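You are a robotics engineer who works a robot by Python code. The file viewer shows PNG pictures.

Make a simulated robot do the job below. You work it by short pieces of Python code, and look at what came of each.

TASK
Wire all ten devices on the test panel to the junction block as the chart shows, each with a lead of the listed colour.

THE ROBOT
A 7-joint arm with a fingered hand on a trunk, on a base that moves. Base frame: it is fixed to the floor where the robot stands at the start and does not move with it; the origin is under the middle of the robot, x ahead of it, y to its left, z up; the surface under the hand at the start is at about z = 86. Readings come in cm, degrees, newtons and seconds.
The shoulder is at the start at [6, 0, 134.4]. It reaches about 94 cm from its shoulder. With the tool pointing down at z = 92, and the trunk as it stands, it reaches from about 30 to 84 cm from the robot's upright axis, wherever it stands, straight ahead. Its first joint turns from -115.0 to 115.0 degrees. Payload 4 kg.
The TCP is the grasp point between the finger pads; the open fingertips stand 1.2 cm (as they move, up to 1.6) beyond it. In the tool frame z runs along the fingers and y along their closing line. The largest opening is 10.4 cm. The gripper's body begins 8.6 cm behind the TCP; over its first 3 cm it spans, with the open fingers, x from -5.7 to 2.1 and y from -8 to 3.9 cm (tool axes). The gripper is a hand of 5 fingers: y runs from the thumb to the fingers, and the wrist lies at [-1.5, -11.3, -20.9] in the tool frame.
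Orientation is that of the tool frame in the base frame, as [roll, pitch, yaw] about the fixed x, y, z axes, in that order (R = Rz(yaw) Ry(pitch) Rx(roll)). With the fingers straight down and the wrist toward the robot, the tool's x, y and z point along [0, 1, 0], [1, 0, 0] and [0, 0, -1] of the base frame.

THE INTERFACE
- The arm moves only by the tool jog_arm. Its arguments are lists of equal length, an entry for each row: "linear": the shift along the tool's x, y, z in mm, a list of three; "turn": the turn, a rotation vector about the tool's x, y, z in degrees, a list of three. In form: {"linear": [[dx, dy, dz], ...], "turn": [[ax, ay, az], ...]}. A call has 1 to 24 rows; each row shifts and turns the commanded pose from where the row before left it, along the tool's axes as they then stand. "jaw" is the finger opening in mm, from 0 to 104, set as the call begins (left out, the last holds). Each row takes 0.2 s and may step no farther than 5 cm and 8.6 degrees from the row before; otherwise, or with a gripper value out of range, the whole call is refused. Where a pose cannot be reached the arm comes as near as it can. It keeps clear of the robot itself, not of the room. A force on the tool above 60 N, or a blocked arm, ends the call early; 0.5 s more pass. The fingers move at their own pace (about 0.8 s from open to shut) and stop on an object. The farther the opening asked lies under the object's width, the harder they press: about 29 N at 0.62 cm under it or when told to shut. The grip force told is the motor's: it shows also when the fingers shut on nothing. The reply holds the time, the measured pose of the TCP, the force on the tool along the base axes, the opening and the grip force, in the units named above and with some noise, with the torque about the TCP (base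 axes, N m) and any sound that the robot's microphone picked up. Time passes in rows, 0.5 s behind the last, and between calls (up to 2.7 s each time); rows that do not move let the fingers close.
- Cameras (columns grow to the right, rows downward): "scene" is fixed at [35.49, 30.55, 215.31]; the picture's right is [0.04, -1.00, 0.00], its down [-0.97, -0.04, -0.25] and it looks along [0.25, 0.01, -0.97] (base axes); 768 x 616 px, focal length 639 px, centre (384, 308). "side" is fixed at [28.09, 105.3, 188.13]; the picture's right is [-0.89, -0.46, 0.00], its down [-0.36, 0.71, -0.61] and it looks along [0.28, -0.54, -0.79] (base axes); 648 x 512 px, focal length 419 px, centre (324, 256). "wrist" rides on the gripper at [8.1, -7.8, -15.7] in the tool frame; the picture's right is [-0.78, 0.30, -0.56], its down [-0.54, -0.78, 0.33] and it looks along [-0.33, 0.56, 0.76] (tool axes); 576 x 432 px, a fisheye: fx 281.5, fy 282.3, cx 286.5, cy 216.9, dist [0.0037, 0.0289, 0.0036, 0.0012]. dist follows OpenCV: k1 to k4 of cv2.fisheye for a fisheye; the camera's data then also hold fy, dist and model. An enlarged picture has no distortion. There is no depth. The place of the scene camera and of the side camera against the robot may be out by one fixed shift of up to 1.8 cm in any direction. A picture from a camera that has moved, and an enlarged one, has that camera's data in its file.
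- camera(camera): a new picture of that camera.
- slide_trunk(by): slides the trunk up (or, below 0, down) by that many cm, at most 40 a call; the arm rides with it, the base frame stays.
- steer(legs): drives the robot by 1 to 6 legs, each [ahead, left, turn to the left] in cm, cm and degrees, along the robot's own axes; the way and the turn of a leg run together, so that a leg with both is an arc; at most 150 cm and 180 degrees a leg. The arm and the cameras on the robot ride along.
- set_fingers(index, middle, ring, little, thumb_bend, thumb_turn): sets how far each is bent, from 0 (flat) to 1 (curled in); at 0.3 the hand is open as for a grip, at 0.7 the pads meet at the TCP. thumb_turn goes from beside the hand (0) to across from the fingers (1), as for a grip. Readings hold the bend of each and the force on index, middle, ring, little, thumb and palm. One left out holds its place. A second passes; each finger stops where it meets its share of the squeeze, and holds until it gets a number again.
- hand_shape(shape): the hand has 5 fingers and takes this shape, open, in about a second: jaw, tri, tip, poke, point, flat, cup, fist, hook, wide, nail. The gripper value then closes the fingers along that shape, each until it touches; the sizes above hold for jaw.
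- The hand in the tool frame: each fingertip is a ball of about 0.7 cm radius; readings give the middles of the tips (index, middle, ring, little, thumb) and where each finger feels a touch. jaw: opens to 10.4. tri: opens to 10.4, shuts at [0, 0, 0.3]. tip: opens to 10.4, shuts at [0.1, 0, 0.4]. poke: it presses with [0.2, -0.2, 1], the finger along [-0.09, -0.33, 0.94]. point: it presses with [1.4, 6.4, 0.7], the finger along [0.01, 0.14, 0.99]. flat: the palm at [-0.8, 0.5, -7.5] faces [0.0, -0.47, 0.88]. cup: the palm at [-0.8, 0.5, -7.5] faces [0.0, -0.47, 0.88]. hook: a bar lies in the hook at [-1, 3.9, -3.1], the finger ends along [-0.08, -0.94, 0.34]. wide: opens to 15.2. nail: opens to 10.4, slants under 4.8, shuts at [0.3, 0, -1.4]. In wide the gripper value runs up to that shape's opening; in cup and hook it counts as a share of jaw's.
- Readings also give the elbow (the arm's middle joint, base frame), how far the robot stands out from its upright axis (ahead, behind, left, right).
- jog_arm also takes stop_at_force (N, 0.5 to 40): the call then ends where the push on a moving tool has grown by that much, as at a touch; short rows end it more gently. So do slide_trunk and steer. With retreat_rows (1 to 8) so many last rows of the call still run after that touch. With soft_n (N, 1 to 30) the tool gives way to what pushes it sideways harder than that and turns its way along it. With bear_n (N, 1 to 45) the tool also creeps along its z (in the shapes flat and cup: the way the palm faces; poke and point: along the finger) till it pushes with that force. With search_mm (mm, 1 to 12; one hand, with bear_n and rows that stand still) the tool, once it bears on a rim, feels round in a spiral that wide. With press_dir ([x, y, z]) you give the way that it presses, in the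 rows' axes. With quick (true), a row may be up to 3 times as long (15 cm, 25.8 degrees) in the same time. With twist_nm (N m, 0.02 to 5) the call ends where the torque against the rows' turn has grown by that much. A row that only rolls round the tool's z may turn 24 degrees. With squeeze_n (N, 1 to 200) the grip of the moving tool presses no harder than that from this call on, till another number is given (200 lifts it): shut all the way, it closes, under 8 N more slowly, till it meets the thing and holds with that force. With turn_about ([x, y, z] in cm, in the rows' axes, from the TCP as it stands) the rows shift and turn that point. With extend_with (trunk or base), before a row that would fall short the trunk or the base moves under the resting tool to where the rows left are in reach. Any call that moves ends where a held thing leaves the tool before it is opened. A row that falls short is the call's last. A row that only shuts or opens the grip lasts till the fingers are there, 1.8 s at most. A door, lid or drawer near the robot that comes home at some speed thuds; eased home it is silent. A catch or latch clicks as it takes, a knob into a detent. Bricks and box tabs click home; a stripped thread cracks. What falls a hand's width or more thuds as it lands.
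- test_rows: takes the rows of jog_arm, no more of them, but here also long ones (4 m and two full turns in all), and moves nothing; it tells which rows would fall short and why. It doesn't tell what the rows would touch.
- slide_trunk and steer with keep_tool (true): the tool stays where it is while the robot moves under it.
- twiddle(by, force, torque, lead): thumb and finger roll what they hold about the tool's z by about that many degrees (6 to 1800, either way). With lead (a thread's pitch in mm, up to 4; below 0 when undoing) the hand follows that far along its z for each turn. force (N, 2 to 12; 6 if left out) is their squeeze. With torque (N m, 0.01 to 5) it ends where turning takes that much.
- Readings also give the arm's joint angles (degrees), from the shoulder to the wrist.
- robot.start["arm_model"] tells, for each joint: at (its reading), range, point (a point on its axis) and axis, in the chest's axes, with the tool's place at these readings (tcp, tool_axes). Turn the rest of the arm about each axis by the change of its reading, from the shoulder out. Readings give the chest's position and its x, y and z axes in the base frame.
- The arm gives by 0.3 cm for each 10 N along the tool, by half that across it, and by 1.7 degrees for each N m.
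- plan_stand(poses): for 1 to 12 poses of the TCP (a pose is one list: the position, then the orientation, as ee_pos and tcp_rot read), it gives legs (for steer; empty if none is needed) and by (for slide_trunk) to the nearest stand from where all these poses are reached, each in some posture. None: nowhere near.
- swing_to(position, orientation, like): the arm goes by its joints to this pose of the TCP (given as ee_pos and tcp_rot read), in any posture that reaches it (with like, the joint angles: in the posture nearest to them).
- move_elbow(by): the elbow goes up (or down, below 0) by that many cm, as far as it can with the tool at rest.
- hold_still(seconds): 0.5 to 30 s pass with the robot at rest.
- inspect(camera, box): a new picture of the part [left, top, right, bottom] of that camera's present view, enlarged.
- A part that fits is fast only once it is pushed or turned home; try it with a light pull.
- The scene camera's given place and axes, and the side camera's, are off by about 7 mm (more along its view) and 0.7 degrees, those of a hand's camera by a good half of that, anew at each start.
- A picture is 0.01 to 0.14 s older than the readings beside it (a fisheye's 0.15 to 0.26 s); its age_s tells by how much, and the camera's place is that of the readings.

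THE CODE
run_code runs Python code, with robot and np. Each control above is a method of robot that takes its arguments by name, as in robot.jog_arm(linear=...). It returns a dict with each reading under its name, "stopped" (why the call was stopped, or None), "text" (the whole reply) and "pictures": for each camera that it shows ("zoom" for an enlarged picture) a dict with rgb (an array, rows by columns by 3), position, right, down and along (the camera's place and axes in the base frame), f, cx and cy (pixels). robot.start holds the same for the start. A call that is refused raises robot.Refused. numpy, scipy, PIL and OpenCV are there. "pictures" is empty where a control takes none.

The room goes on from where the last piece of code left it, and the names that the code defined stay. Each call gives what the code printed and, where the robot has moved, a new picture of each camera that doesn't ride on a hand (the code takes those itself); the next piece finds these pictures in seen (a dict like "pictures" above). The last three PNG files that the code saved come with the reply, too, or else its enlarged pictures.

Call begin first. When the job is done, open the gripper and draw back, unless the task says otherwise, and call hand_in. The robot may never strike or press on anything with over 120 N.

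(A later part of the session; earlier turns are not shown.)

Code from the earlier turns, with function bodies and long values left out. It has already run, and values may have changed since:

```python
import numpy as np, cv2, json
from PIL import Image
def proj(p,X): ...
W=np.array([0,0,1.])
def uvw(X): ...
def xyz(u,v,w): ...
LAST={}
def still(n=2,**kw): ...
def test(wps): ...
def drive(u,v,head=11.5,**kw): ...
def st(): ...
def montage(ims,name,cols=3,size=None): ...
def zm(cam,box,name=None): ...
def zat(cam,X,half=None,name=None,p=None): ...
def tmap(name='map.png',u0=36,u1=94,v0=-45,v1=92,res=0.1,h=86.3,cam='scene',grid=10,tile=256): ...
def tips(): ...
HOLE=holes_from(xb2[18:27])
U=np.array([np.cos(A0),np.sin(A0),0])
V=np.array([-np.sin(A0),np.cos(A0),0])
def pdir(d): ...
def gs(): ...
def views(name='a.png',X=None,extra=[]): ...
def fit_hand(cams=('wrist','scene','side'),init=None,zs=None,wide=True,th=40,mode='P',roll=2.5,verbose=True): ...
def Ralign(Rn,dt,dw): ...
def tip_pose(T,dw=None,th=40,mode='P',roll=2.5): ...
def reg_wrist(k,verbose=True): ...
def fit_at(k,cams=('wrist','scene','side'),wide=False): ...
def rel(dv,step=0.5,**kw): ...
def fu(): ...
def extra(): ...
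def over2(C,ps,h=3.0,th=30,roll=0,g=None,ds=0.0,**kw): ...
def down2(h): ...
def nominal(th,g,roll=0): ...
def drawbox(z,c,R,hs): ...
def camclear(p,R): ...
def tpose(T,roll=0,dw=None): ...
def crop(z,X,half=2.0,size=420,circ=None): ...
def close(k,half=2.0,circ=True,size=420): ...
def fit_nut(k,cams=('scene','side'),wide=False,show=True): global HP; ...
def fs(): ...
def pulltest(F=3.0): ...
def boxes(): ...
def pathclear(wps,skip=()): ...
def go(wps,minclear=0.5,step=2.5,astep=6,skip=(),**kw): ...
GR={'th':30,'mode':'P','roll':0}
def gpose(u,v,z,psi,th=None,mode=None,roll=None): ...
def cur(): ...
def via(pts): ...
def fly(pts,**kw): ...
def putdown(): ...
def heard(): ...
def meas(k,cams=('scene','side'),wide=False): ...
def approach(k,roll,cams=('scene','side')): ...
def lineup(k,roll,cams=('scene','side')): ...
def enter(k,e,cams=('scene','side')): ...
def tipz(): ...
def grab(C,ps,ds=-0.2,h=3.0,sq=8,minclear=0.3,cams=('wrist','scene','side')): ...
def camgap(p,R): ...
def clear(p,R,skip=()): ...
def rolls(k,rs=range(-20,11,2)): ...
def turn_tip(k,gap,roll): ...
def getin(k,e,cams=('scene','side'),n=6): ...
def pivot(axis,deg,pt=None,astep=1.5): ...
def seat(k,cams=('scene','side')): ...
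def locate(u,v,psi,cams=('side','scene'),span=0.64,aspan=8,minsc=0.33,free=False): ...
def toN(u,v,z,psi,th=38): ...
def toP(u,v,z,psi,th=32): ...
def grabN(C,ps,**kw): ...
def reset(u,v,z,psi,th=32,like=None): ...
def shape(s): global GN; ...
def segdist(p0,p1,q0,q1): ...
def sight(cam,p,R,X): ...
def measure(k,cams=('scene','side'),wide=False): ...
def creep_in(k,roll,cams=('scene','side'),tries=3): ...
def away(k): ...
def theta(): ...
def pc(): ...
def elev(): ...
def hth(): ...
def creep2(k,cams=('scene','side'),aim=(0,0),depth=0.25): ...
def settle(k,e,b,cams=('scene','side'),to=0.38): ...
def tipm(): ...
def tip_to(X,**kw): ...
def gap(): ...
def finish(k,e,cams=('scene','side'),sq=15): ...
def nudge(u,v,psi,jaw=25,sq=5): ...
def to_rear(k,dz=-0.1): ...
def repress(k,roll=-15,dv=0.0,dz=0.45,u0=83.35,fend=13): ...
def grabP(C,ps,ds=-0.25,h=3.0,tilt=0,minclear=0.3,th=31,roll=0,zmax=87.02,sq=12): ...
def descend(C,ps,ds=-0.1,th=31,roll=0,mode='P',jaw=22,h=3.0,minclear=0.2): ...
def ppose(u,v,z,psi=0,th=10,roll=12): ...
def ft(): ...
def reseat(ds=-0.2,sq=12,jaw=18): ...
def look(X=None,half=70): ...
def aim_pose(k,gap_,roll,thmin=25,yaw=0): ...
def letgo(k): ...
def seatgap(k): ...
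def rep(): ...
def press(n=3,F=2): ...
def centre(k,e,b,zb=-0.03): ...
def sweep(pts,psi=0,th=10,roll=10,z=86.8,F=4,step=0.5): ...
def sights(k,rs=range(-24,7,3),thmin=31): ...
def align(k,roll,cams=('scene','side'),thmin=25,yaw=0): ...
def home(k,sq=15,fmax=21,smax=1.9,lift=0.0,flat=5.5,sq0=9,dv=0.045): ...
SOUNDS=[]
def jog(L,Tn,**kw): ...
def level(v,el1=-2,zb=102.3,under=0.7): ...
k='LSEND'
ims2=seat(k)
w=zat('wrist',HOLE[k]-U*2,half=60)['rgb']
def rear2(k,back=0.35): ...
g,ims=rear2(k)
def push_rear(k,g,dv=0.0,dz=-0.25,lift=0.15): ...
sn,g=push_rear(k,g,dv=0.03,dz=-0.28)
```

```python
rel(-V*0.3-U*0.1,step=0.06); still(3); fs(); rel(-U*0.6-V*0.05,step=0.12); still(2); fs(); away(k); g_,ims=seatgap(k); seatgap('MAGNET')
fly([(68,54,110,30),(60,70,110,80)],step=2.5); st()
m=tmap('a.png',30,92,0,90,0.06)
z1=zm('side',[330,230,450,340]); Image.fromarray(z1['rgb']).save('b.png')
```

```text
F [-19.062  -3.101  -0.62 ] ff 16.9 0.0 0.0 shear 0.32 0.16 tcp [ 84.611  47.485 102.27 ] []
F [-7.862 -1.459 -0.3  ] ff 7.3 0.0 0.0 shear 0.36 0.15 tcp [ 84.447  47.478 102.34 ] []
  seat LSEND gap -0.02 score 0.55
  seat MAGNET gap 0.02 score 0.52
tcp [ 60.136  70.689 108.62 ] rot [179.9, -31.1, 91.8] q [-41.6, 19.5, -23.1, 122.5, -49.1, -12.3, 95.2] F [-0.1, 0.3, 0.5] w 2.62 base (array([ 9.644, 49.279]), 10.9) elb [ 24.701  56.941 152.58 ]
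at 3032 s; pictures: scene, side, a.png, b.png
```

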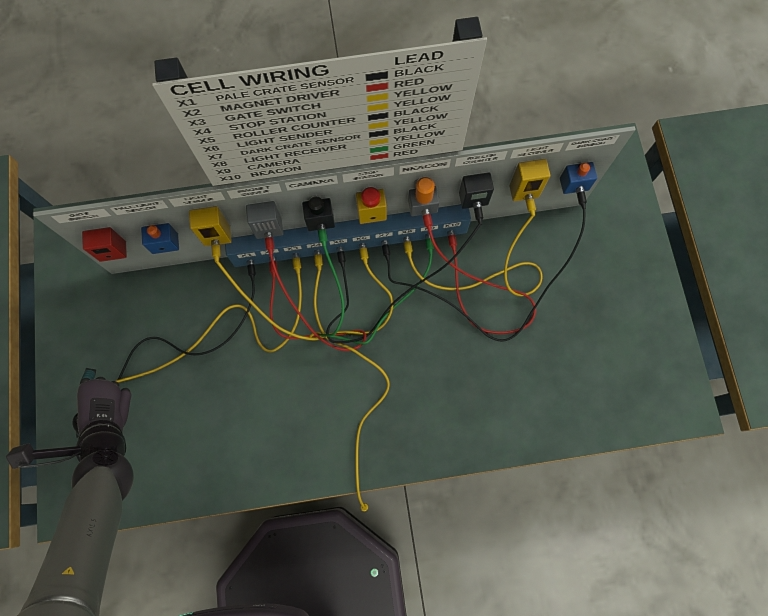

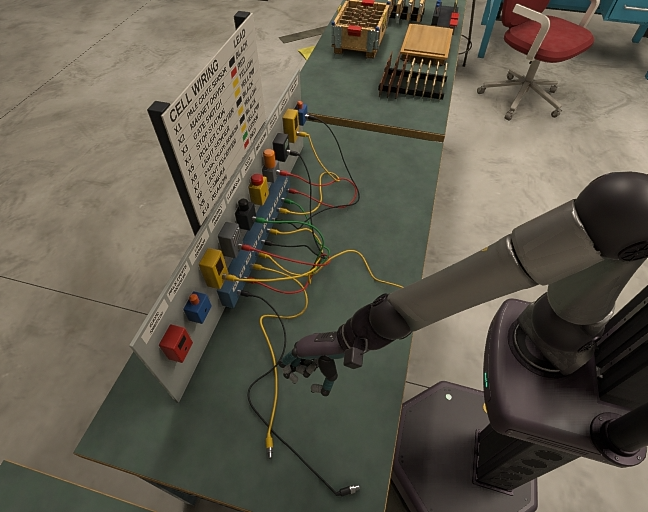

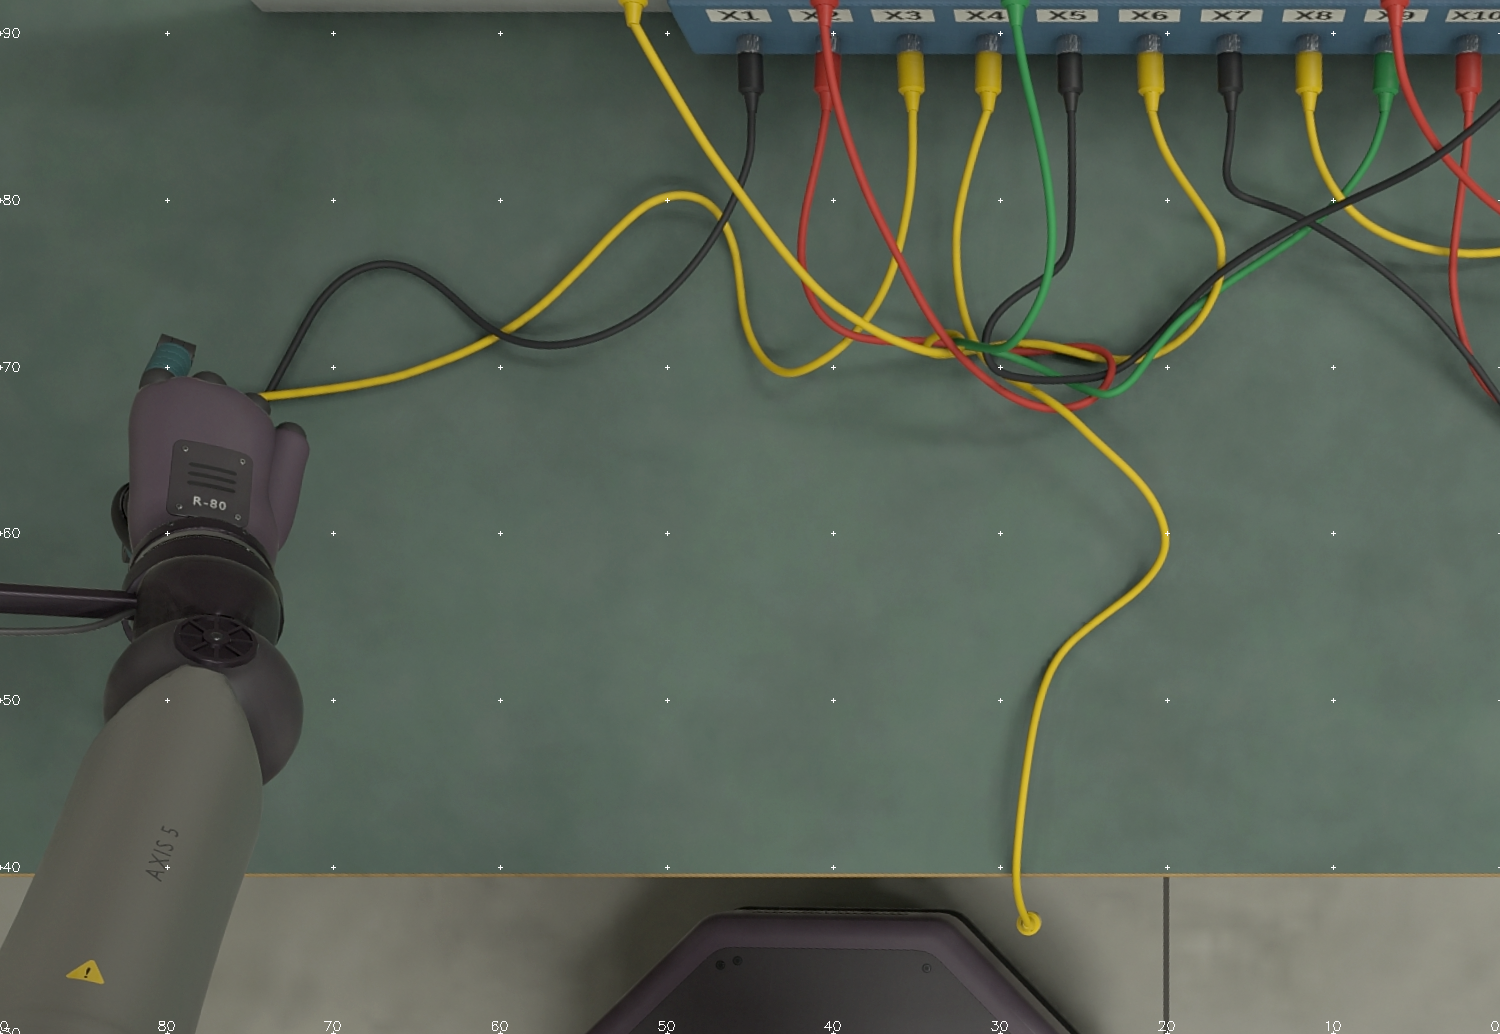

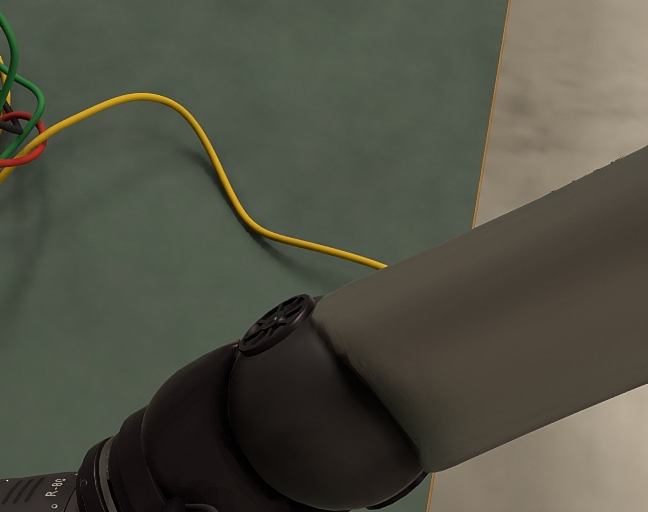

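```python
fly([(62,50,112,40)],step=2.5); drive(10,30); fly([(62,20,112,0)],step=2.5); st()
def ymask(im):
    hsv=cv2.cvtColor(im,cv2.COLOR_RGB2HSV); return (hsv[...,0]>18)&(hsv[...,0]<34)&(hsv[...,1]>150)&(hsv[...,2]>80)
zs_=zat('side',xyz(44,28.6,86.5)); zc_=zat('scene',xyz(44,28.6,86.5))
Image.fromarray(np.hstack([cv2.resize(zs_['rgb'],(648,512)),cv2.resize(zc_['rgb'],(638,512))])).save('a.png')
from scipy.ndimage import distance_transform_edt as edt
Ds=[edt(ymask(z['rgb'])) for z in (zs_,zc_)]
for u_ in (38,39,40,41,42,43,44,45,46,47,48,50):
    best=(0,)
    for v_ in np.arange(26,31,0.05):
        for z_ in np.arange(84,90,0.05):
            s=1
            for z,D in zip((zs_,zc_),Ds):
                x,y=proj(z,xyz(u_,v_,z_))[:2]
                s*=D[int(y),int(x)] if 0<=y<D.shape[0] and 0<=x<D.shape[1] else 0
            if s>best[0]: best=(s,v_,z_)
    print(u_,np.round(best,2))
```

```text
tcp [ 62.547  20.239 110.73 ] rot [-180.0, -30.7, 11.8] q [-61.6, 39.2, -73.1, 119.2, -2.2, 18.1, 104.4] F [0.0, -0.2, 0.1] w 2.62 base (array([ 9.982, 29.801]), 10.7) elb [ 26.863  49.168 146.92 ]
38 [24.19 29.   84.05]
39 [25.24 29.05 85.65]
40 [27.46 29.   86.6 ]
41 [28.86 28.9  87.25]
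42 [34.06 28.8  87.65]
43 [28.86 28.7  87.85]
44 [28.86 28.55 88.  ]
45 [31.62 28.45 88.15]
46 [28.86 28.3  88.1 ]
47 [28.   28.15 88.  ]
48 [28.86 27.95 87.85]
50 [25.24 27.55 87.35]
at 3038 s; pictures: scene, side, a.png
```

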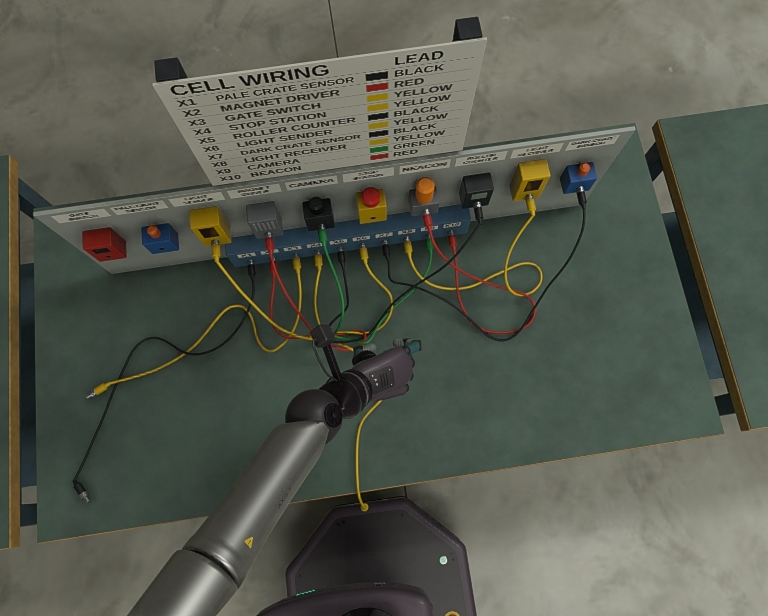

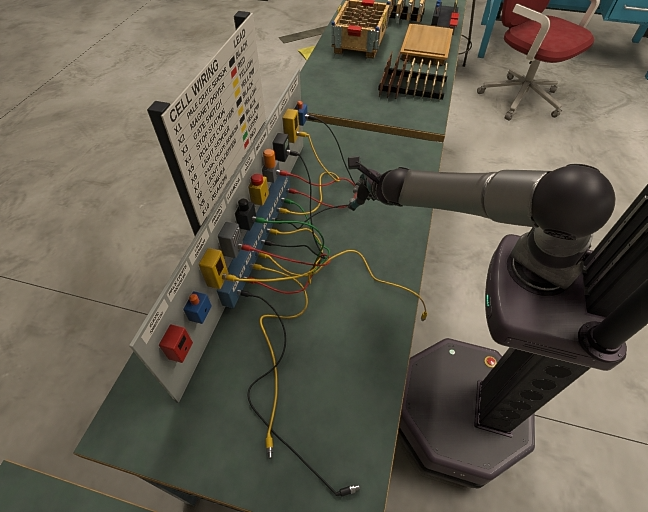

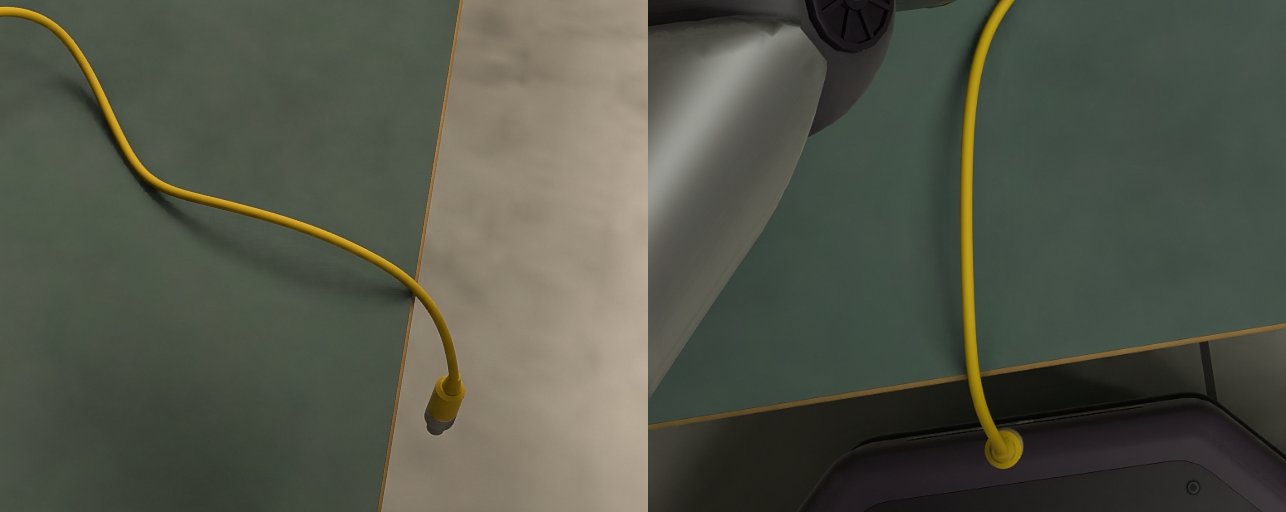

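```python
GR.update(mode='P',th=28,roll=0); still(3,jaw=24,squeeze_n=8)
pts=[(56,28,108,60),(48,30,102,120),(43,28.7,96,168)]
print(test(via(pts+[(43,28.7,87.6,168)]))[:200])
fly(pts,step=2.5); fly([(43,28.7,90,168)],step=1.0); tip_to([43,28.7,87.6],step=0.4,stop_at_force=3); still(2); print(tips()[[0,4]].round(2),LAST['finger forces'])
im0=cv2.resize(zat('wrist',xyz(42,28.7,87.5),half=80)['rgb'],(500,500))
still(8,jaw=0,squeeze_n=7); print(tips()[[0,4]].round(2),gap(),LAST['finger forces']); st()
montage([im0,cv2.resize(zat('wrist',xyz(42,28.7,87.5),half=80)['rgb'],(500,500)),zat('side',xyz(43,28.7,87.5))['rgb']],'a.png',3)
```

```text
every row is in reach
fingertips at the last pose, as now bent (base frame): [[36.3, 38.7, 87.5], [38.9, 36.4, 89.9], [40.7, 36.1, 89.8], [42.0, 36.0, 89.9], [36.4, 34.8, 87.6]]
[[43.11 30.71 87.51]
 [42.5  26.87 87.6 ]] [0.1, 0.0, 0.0, 0.0, 0.1, 0.1]
[[42.55 29.33 87.51]
 [42.52 27.83 87.7 ]] 1.5195394038984313 [0.0, 0.0, 0.0, 0.0, 0.0, 0.0]
tcp [42.432 28.961 86.16 ] rot [179.5, -27.7, -179.7] q [-1.2, 63.0, -26.0, 108.3, -118.6, -70.7, 38.4] F [0.6, 0.7, -0.3] w 0.0 base (array([ 9.982, 29.801]), 10.7) elb [ 47.043  29.82  135.5  ]
at 3054 s; pictures: scene, side, a.png
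```

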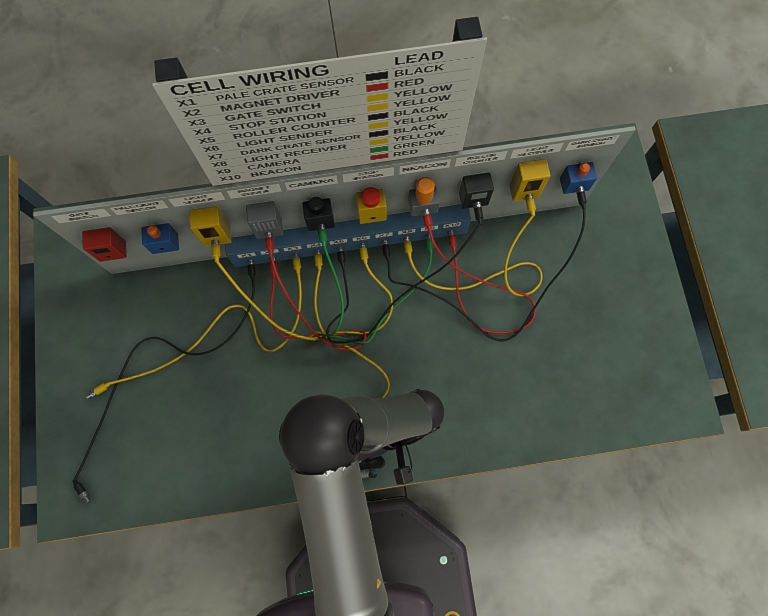

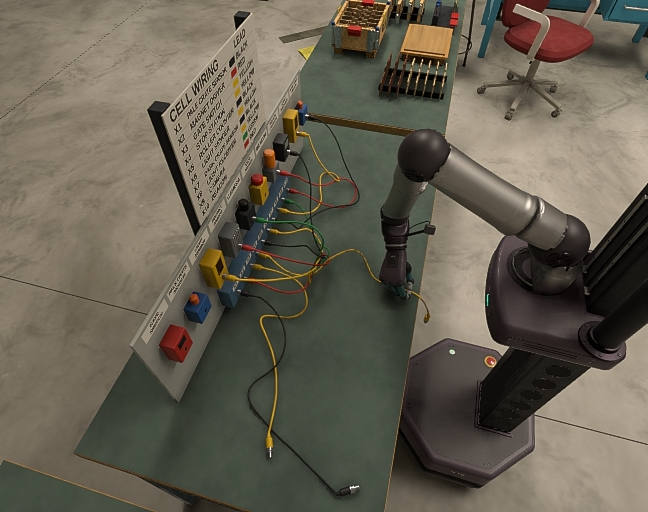

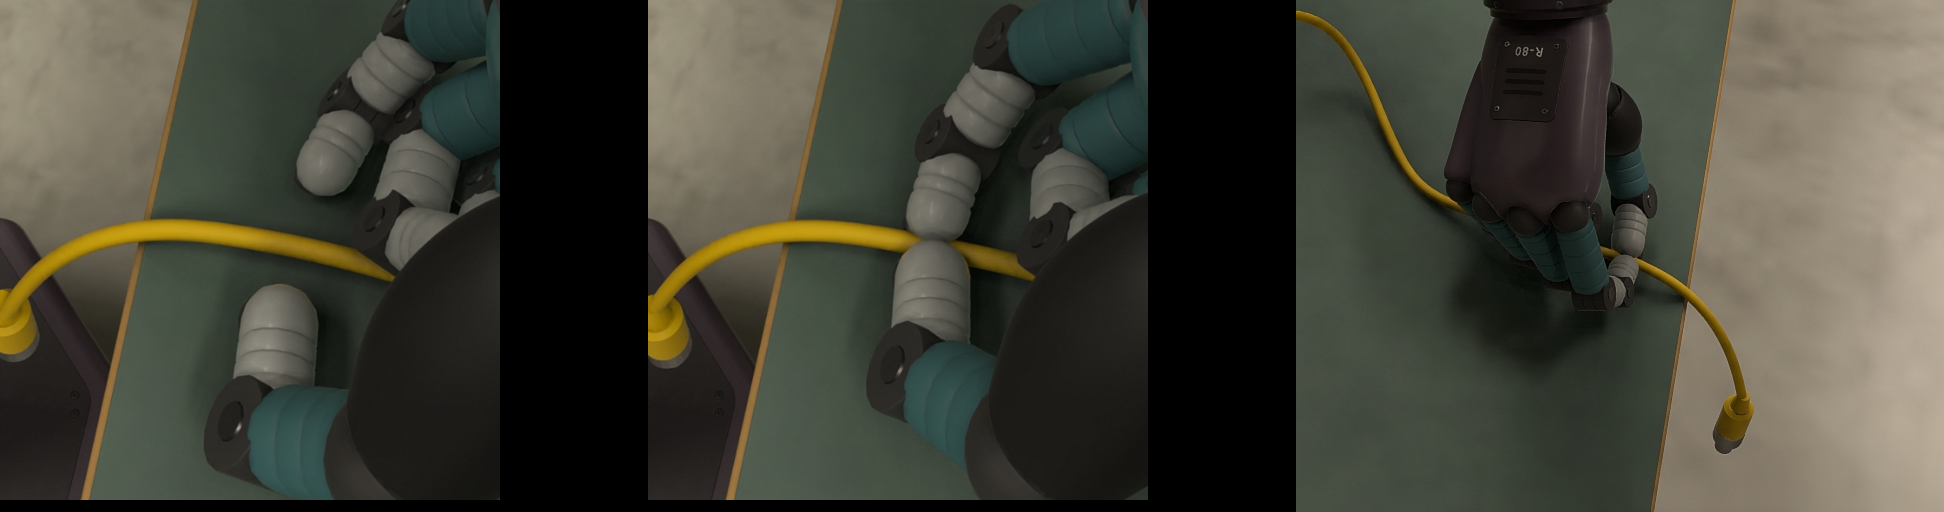

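```python
still(3,jaw=24,squeeze_n=8); rel(W*2.5,step=0.8)
GR.update(th=10); print(test(via([(43,28.7,90,168),(43,28.7,87.0,168)]))[:100])
toP(43,28.7,90,168,th=10); tip_to([43,28.7,87.15],step=0.4,stop_at_force=3); still(2); print(tips()[[0,4]].round(2),LAST['finger forces'])
im0=cv2.resize(zat('wrist',xyz(42,28.7,87.5),half=80)['rgb'],(500,500))
still(8,jaw=0,squeeze_n=7); print(tips()[[0,4]].round(2),gap(),LAST['finger forces']); st()
montage([im0,cv2.resize(zat('wrist',xyz(42,28.7,87.5),half=80)['rgb'],(500,500)),zat('side',xyz(43,28.7,87.5))['rgb']],'a.png',3)
```

```text
every row is in reach
fingertips at the last pose, as now bent (base frame): [[36.1, 38.8, 87.1], [3
[[43.31 30.88 87.39]
 [42.62 26.83 87.44]] [0.1, 0.0, 0.0, 0.1, 0.0, 0.0]
[[42.91 29.26 87.28]
 [42.65 27.84 87.48]] 1.453856939316933 [0.0, 0.0, 0.0, 0.0, 0.0, 0.0]
tcp [42.923 28.869 85.92 ] rot [-179.7, -10.0, 179.6] q [0.7, 56.2, -23.8, 120.1, -105.7, -58.3, 16.8] F [0.3, -0.5, 1.0] w 0.0 base (array([ 9.982, 29.801]), 10.7) elb [ 45.079  29.166 139.19 ]
at 3064 s; pictures: scene, side, a.png
```

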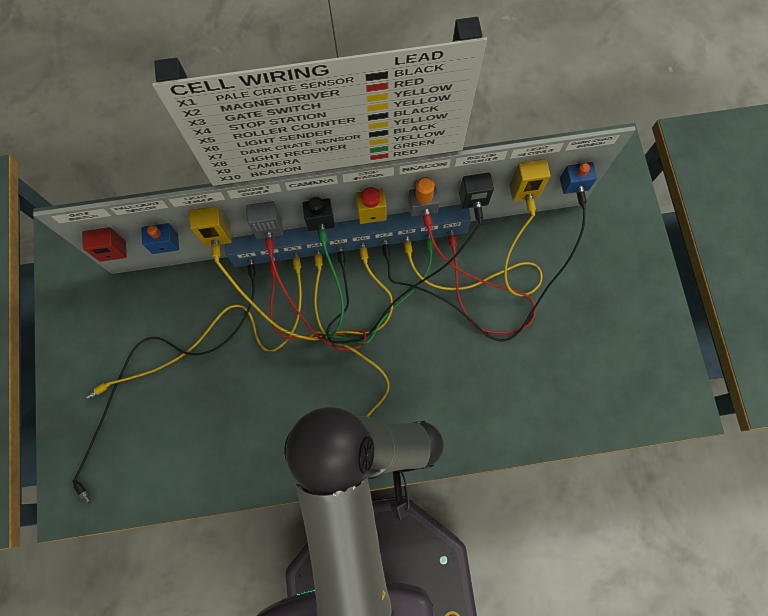

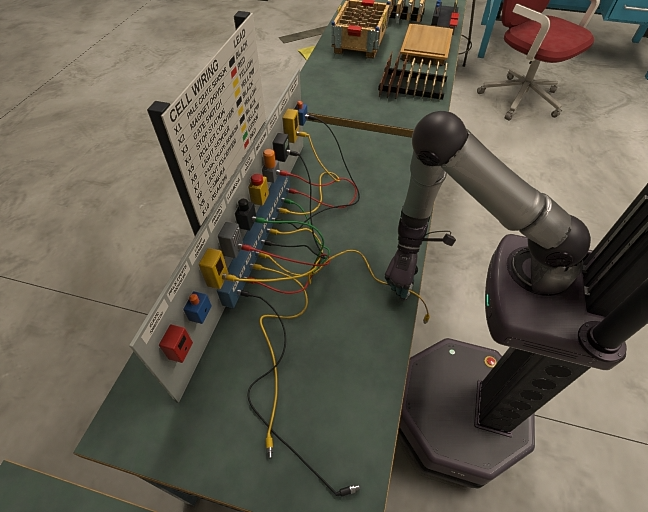

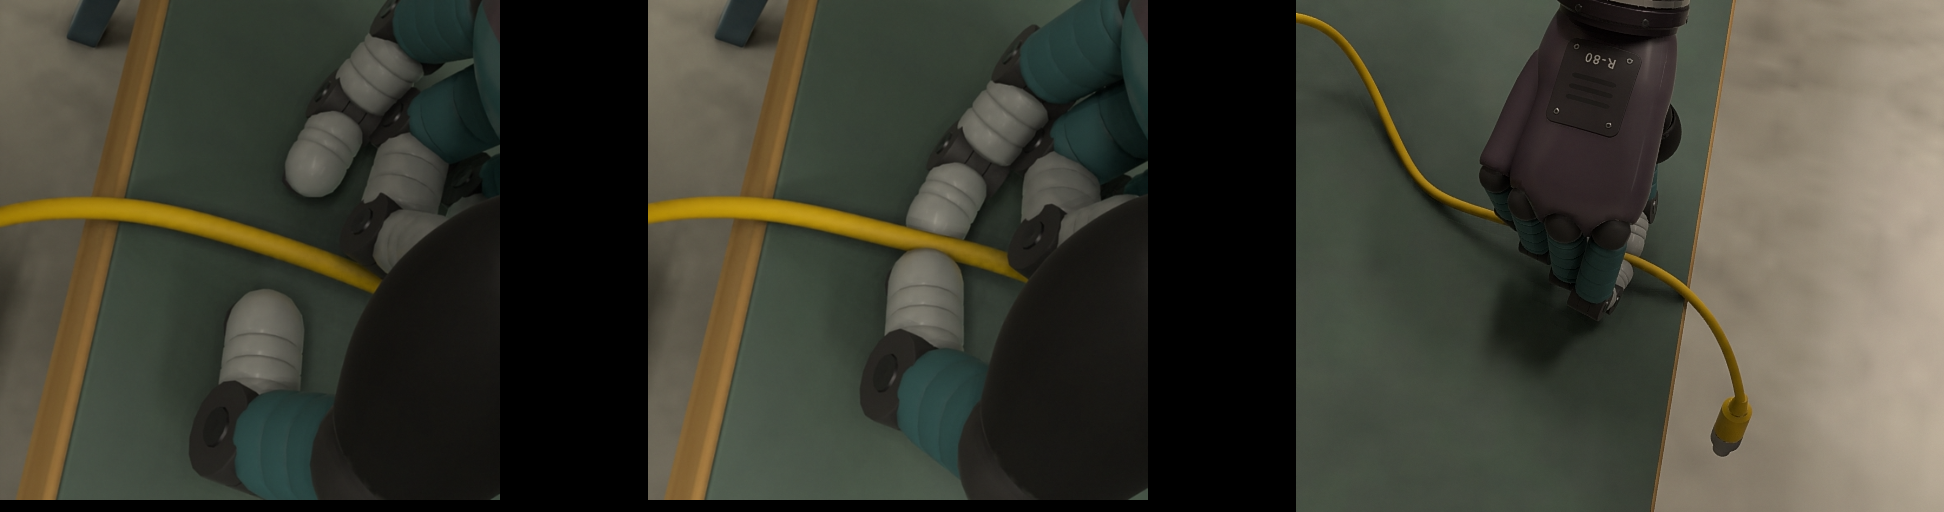

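```python
still(3,jaw=0,squeeze_n=12)
ims=[]
for p_ in [(43,29,93,168),(43,30,100,165),(45,34,105,155)]:
    fly([p_],step=0.8,astep=4); still(3); rep(); ims.append(cv2.resize(zm('side',[320,190,480,340])['rgb'],(600,474)))
montage(ims,'a.png',3)
```

```text
[43.1 29.  92.7] [ 0.3  0.  -0.2] 0.0 0.0 1.37
[ 43.  30. 100.] [-0.  -0.1 -0.1] 0.0 0.1 1.37
[ 44.8  34.1 105.1] [ 0.3 -0.2 -0.4] 0.1 0.1 1.37
at 3074 s; pictures: scene, side, a.png
```

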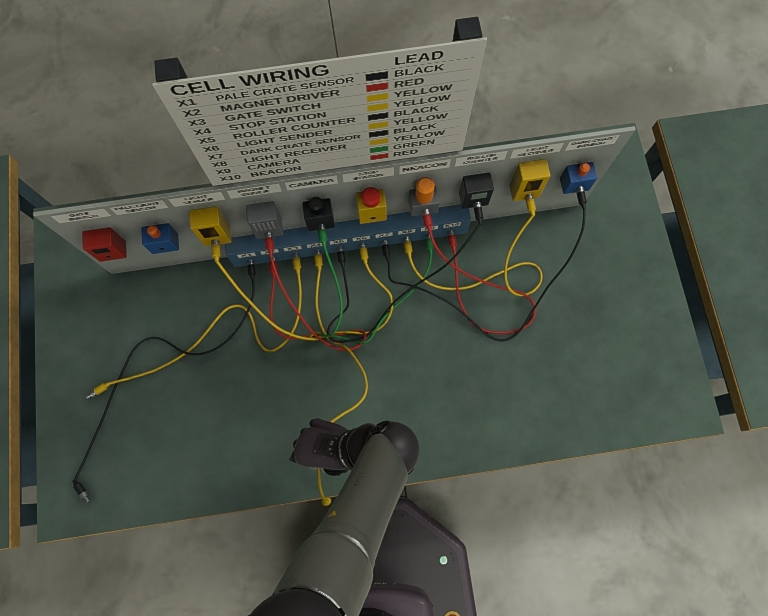

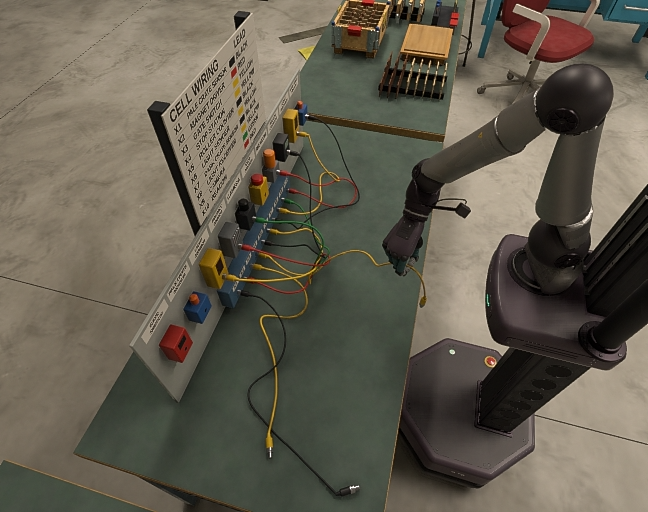

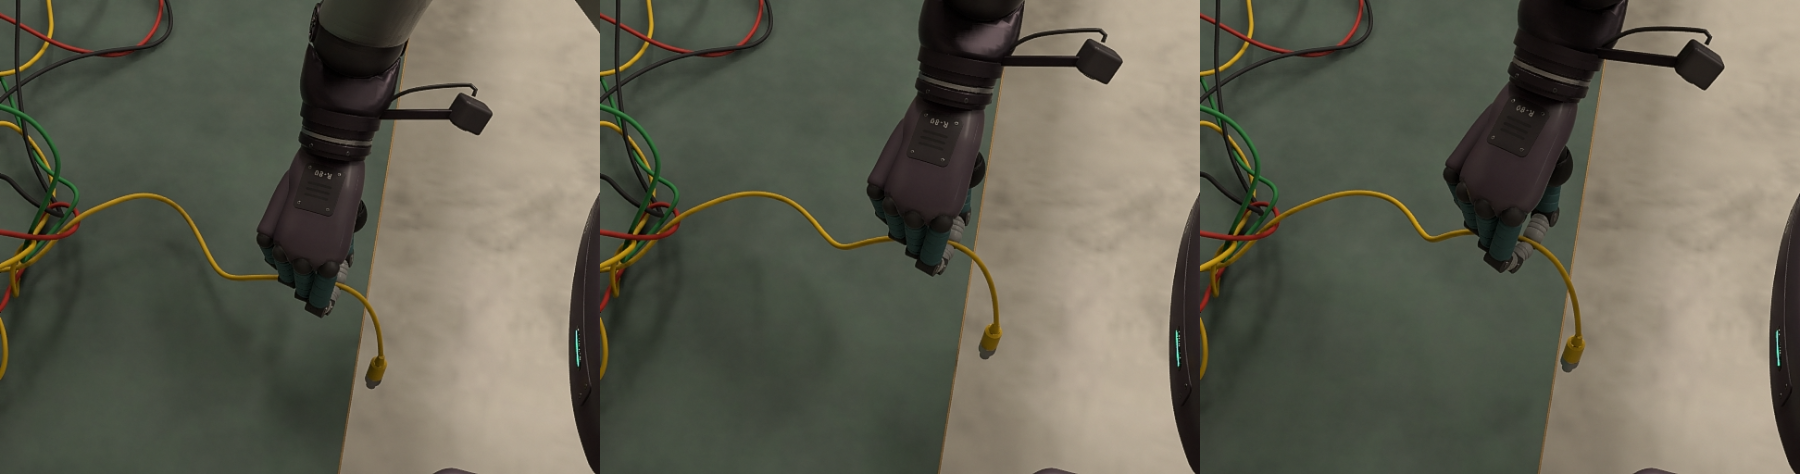

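```python
ims=[]
for p_ in [(50,42,105,135),(55,50,104,110),(57,54,101,100)]:
    fly([p_],step=0.8,astep=4); still(3); rep(); ims.append(cv2.resize(zm('side',[260,240,420,390])['rgb'],(600,474)))
montage(ims,'a.png',3)
```

```text
[ 50.1  42.2 105. ] [-0.1 -0.2 -0.4] 0.0 0.0 1.37
[ 55.   49.8 104.1] [ 0.1 -0.1 -0.2] 0.0 0.0 1.37
[ 57.   54.  101.1] [ 0.3 -0.4 -0.2] 0.1 0.1 1.37
at 3085 s; pictures: scene, side, a.png
```

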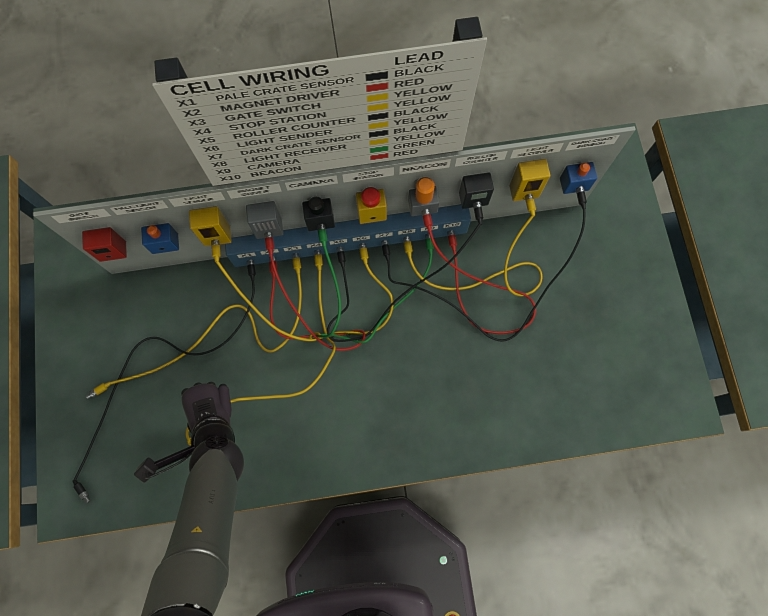

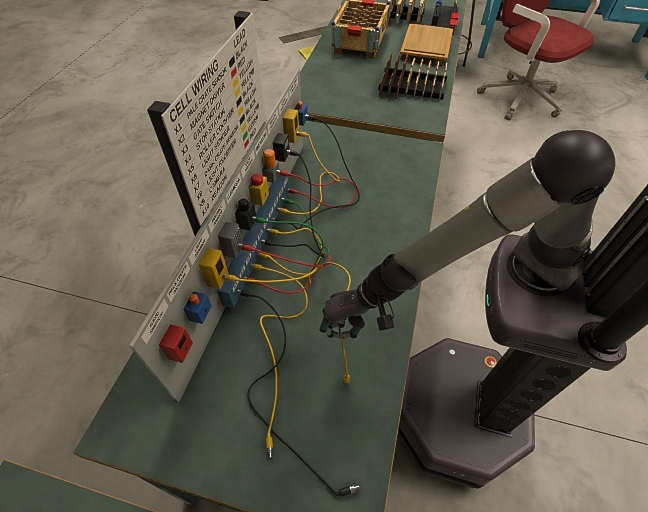

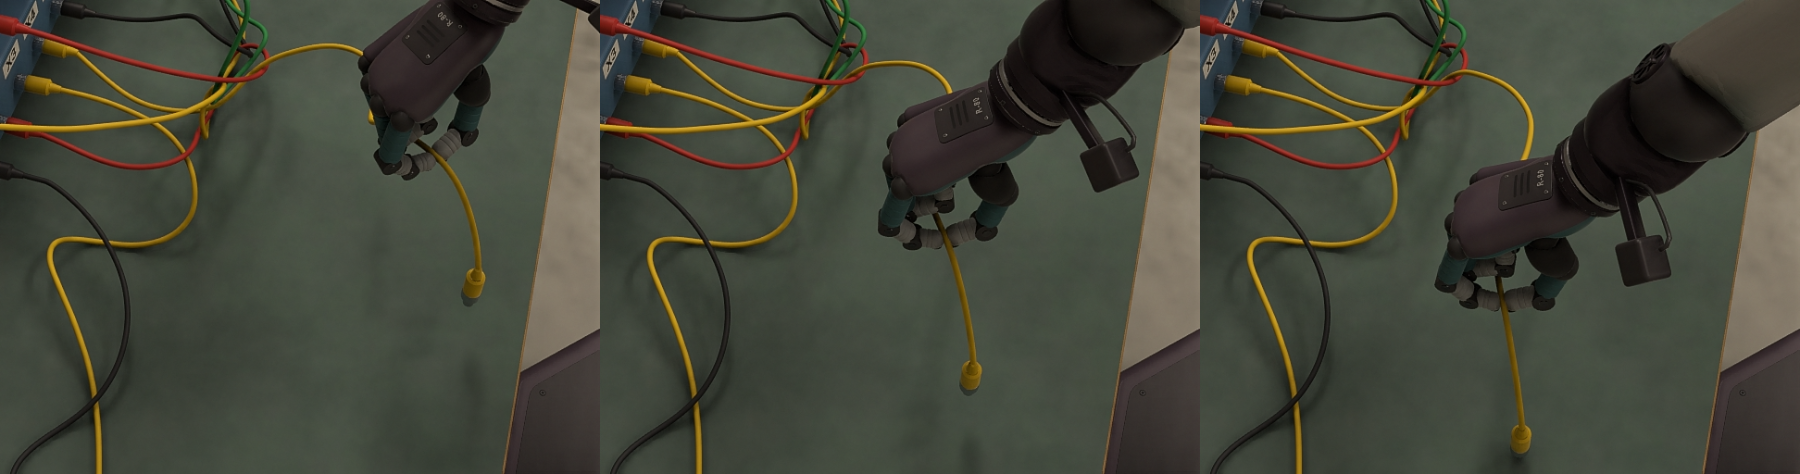

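```python
ims=[]
for p_ in [(58,52,98,100),(58.5,49,94.5,98),(59,46,90.5,96),(59,45,87.6,95)]:
    fly([p_],step=0.6,astep=4); still(2); rep(); ims.append(cv2.resize(zm('side',[260,240,420,390])['rgb'],(480,380)))
still(5,jaw=24,squeeze_n=8); rel(W*8,step=1.0); still(5)
GR.update(th=31); toP(60,36,108,60,th=31)
montage(ims,'a.png',4)
m=tmap('b.png',38,82,10,80,0.06)
```

```text
[58.1 52.  97.9] [-0.   0.4 -0.1] 0.0 0.0 1.37
[58.5 48.8 94.6] [0.  0.1 0.2] 0.0 0.0 1.37
[58.9 46.1 90.5] [ 0.   0.1 -0.5] 0.0 0.1 1.37
[59.1 45.  87.5] [-0.4  0.   0.2] 0.1 0.0 1.37
at 3101 s; pictures: scene, side, a.png, b.png
```

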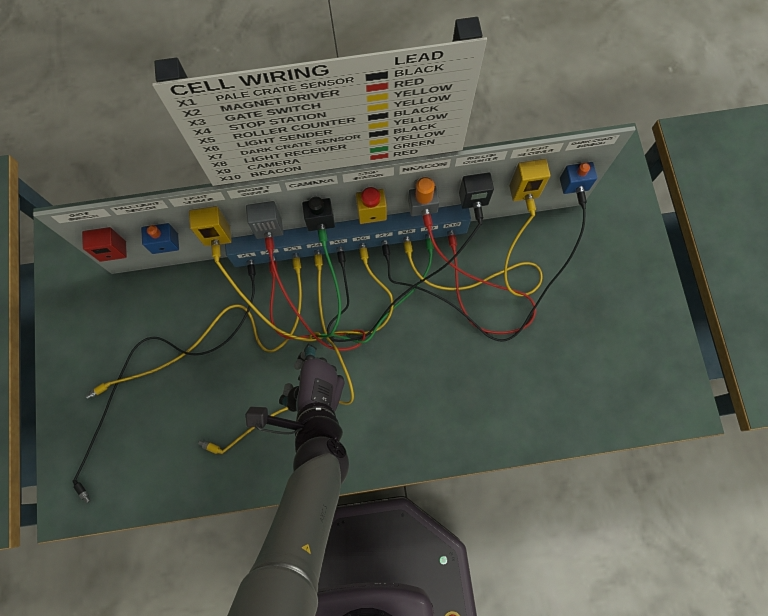

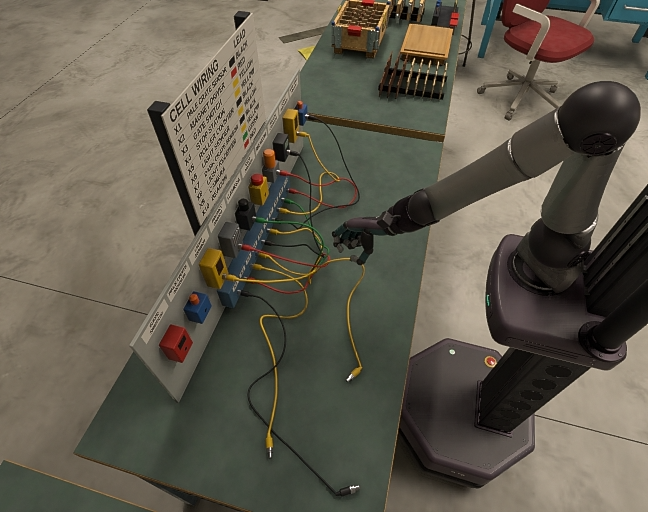

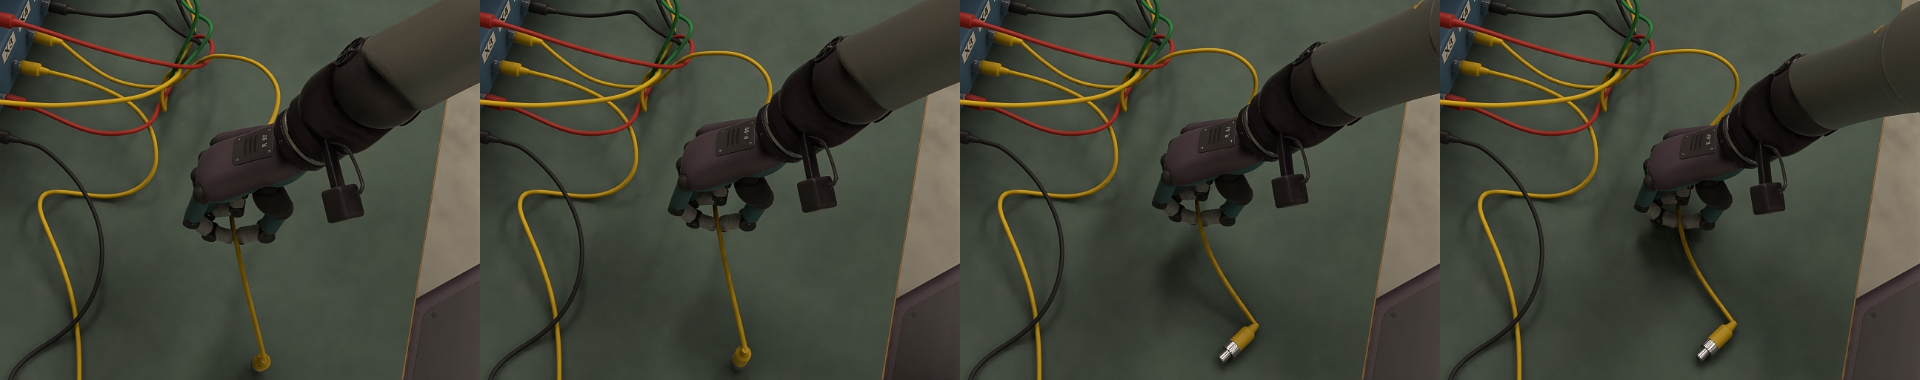

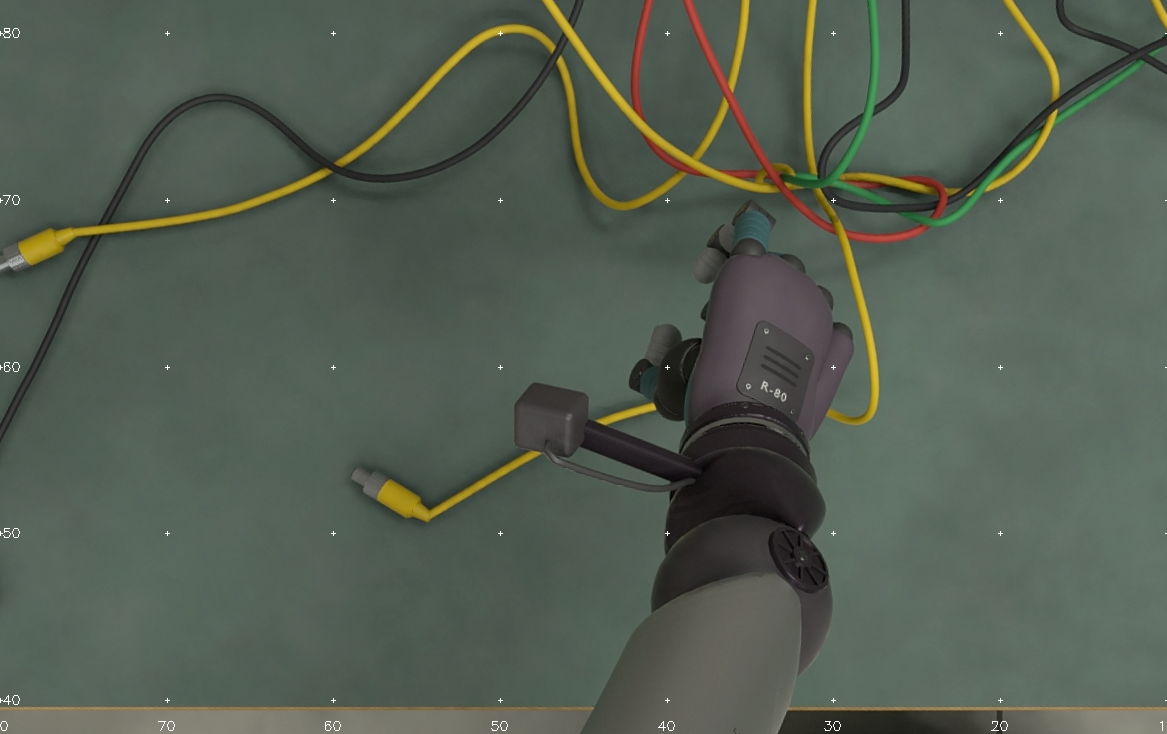

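```python
C,ps,ims0=locate(52.3,56.2,57,free=True)
drive(10,42); still(3,jaw=24,squeeze_n=8)
fly([(52.3,56.2,96,ps)],step=2.5)
ims=grabP(C,ps,ds=-0.2,th=31,roll=0); montage(ims0+ims,'a.png',5); st()
```

```text
plug [51.995 55.907 86.618] psi 58.7 el -2.0 score 0.66
pressed z 86.68 86.78 [0.0, 0.0, 0.0, 0.1, 0.0, 0.0] 3 off [-0.05  0.1 ]
closed z 86.68 86.82 gap 2.50 [9.5, 0.2, 0.0, 0.1, 7.3, 0.0]
lifted gap 2.46 [7.2, 0.1, 0.0, 0.0, 7.3, 0.1] [ 0.1  0.1 -0.3]
plug axis above tips -0.00 psi 64.4 el -5.0 [0.34, 0.55, 0.61] theta 35.8
tcp [52.134 56.144 87.21 ] rot [-179.9, -30.8, 70.6] q [-59.8, 65.6, -30.2, 134.6, 9.0, -50.3, 87.7] F [-0.5, 1.0, -0.6] w 0.77 base (array([ 9.959, 42.155]), 10.7) elb [ 32.396  69.619 134.47 ]
at 3117 s; pictures: scene, side, a.png
```

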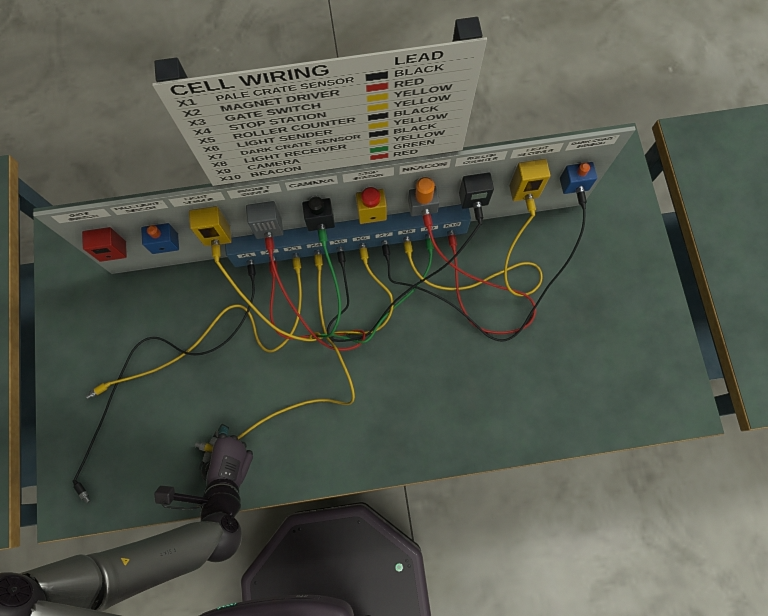

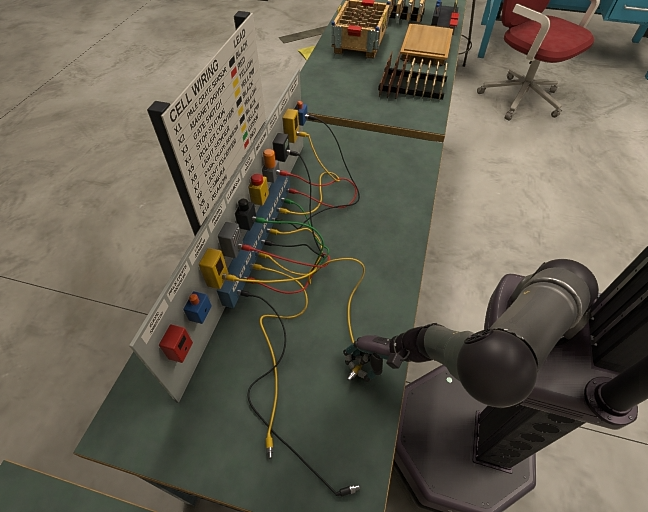

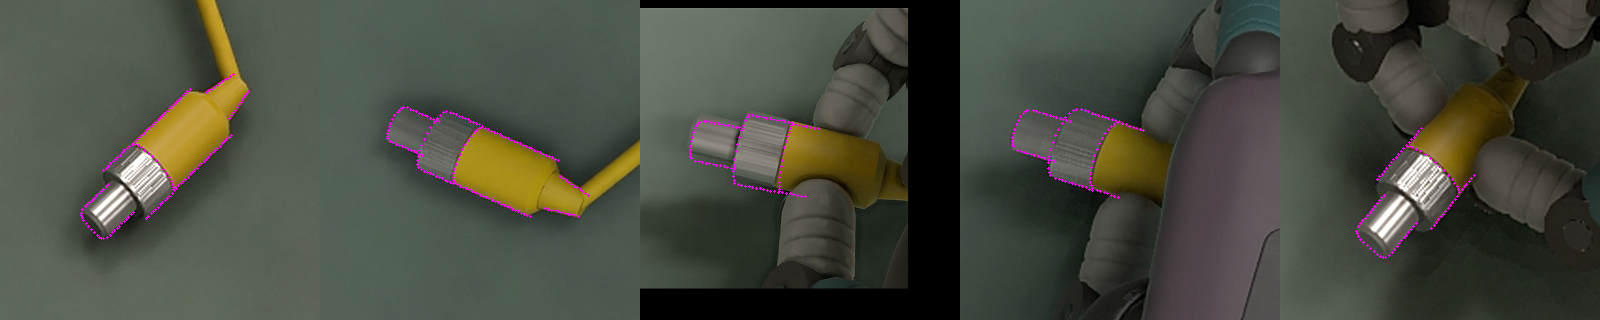

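```python
k='STOP'
still(3,jaw=0,squeeze_n=15); rep()
for p_ in [(52,53,97,55),(52,44,105,45)]:
    fly([p_],step=1.2,astep=5); rep()
drive(10,23,keep_tool=True); rep()
for p_ in [(52,28,108,30),(58,16,108,10),(70,17,107,0)]:
    fly([p_],step=1.2,astep=5); rep()
st()
z1=zm('side',[240,165,410,299]); z2=zm('scene',[270,210,510,402])
montage([cv2.resize(z1['rgb'],(900,712)),cv2.resize(z2['rgb'],(890,712))],'a.png',2)
```

```text
[51.8 55.7 88.5] [-0.1 -0.4 -0.1] 8.2 8.1 2.44
[51.9 53.1 97. ] [0.1 0.4 0.5] 8.2 8.2 2.44
[ 52.   44.  104.8] [-0.3 -0.1 -1. ] 8.2 8.2 2.44
[ 51.9  44.1 104.8] [-0.7 -1.1  0. ] 8.2 8.0 2.41
[ 52.   28.  108.2] [-0.2 -0.9  0. ] 8.2 8.0 2.41
[ 58.1  16.1 107.9] [ 0.9  0.2 -0.4] 8.1 8.1 2.41
[ 70.2  16.7 107. ] [ 0.1 -0.  -0.7] 8.1 8.1 2.41
tcp [ 70.75   16.714 105.68 ] rot [180.0, -31.4, 11.4] q [-55.5, 58.9, -69.3, 104.9, 27.9, 22.8, 89.9] F [0.1, 0.0, -0.7] w 0.79 base (array([10.03 , 23.601]), 10.7) elb [ 33.298  47.696 138.04 ]
at 3136 s; pictures: scene, side, a.png
```

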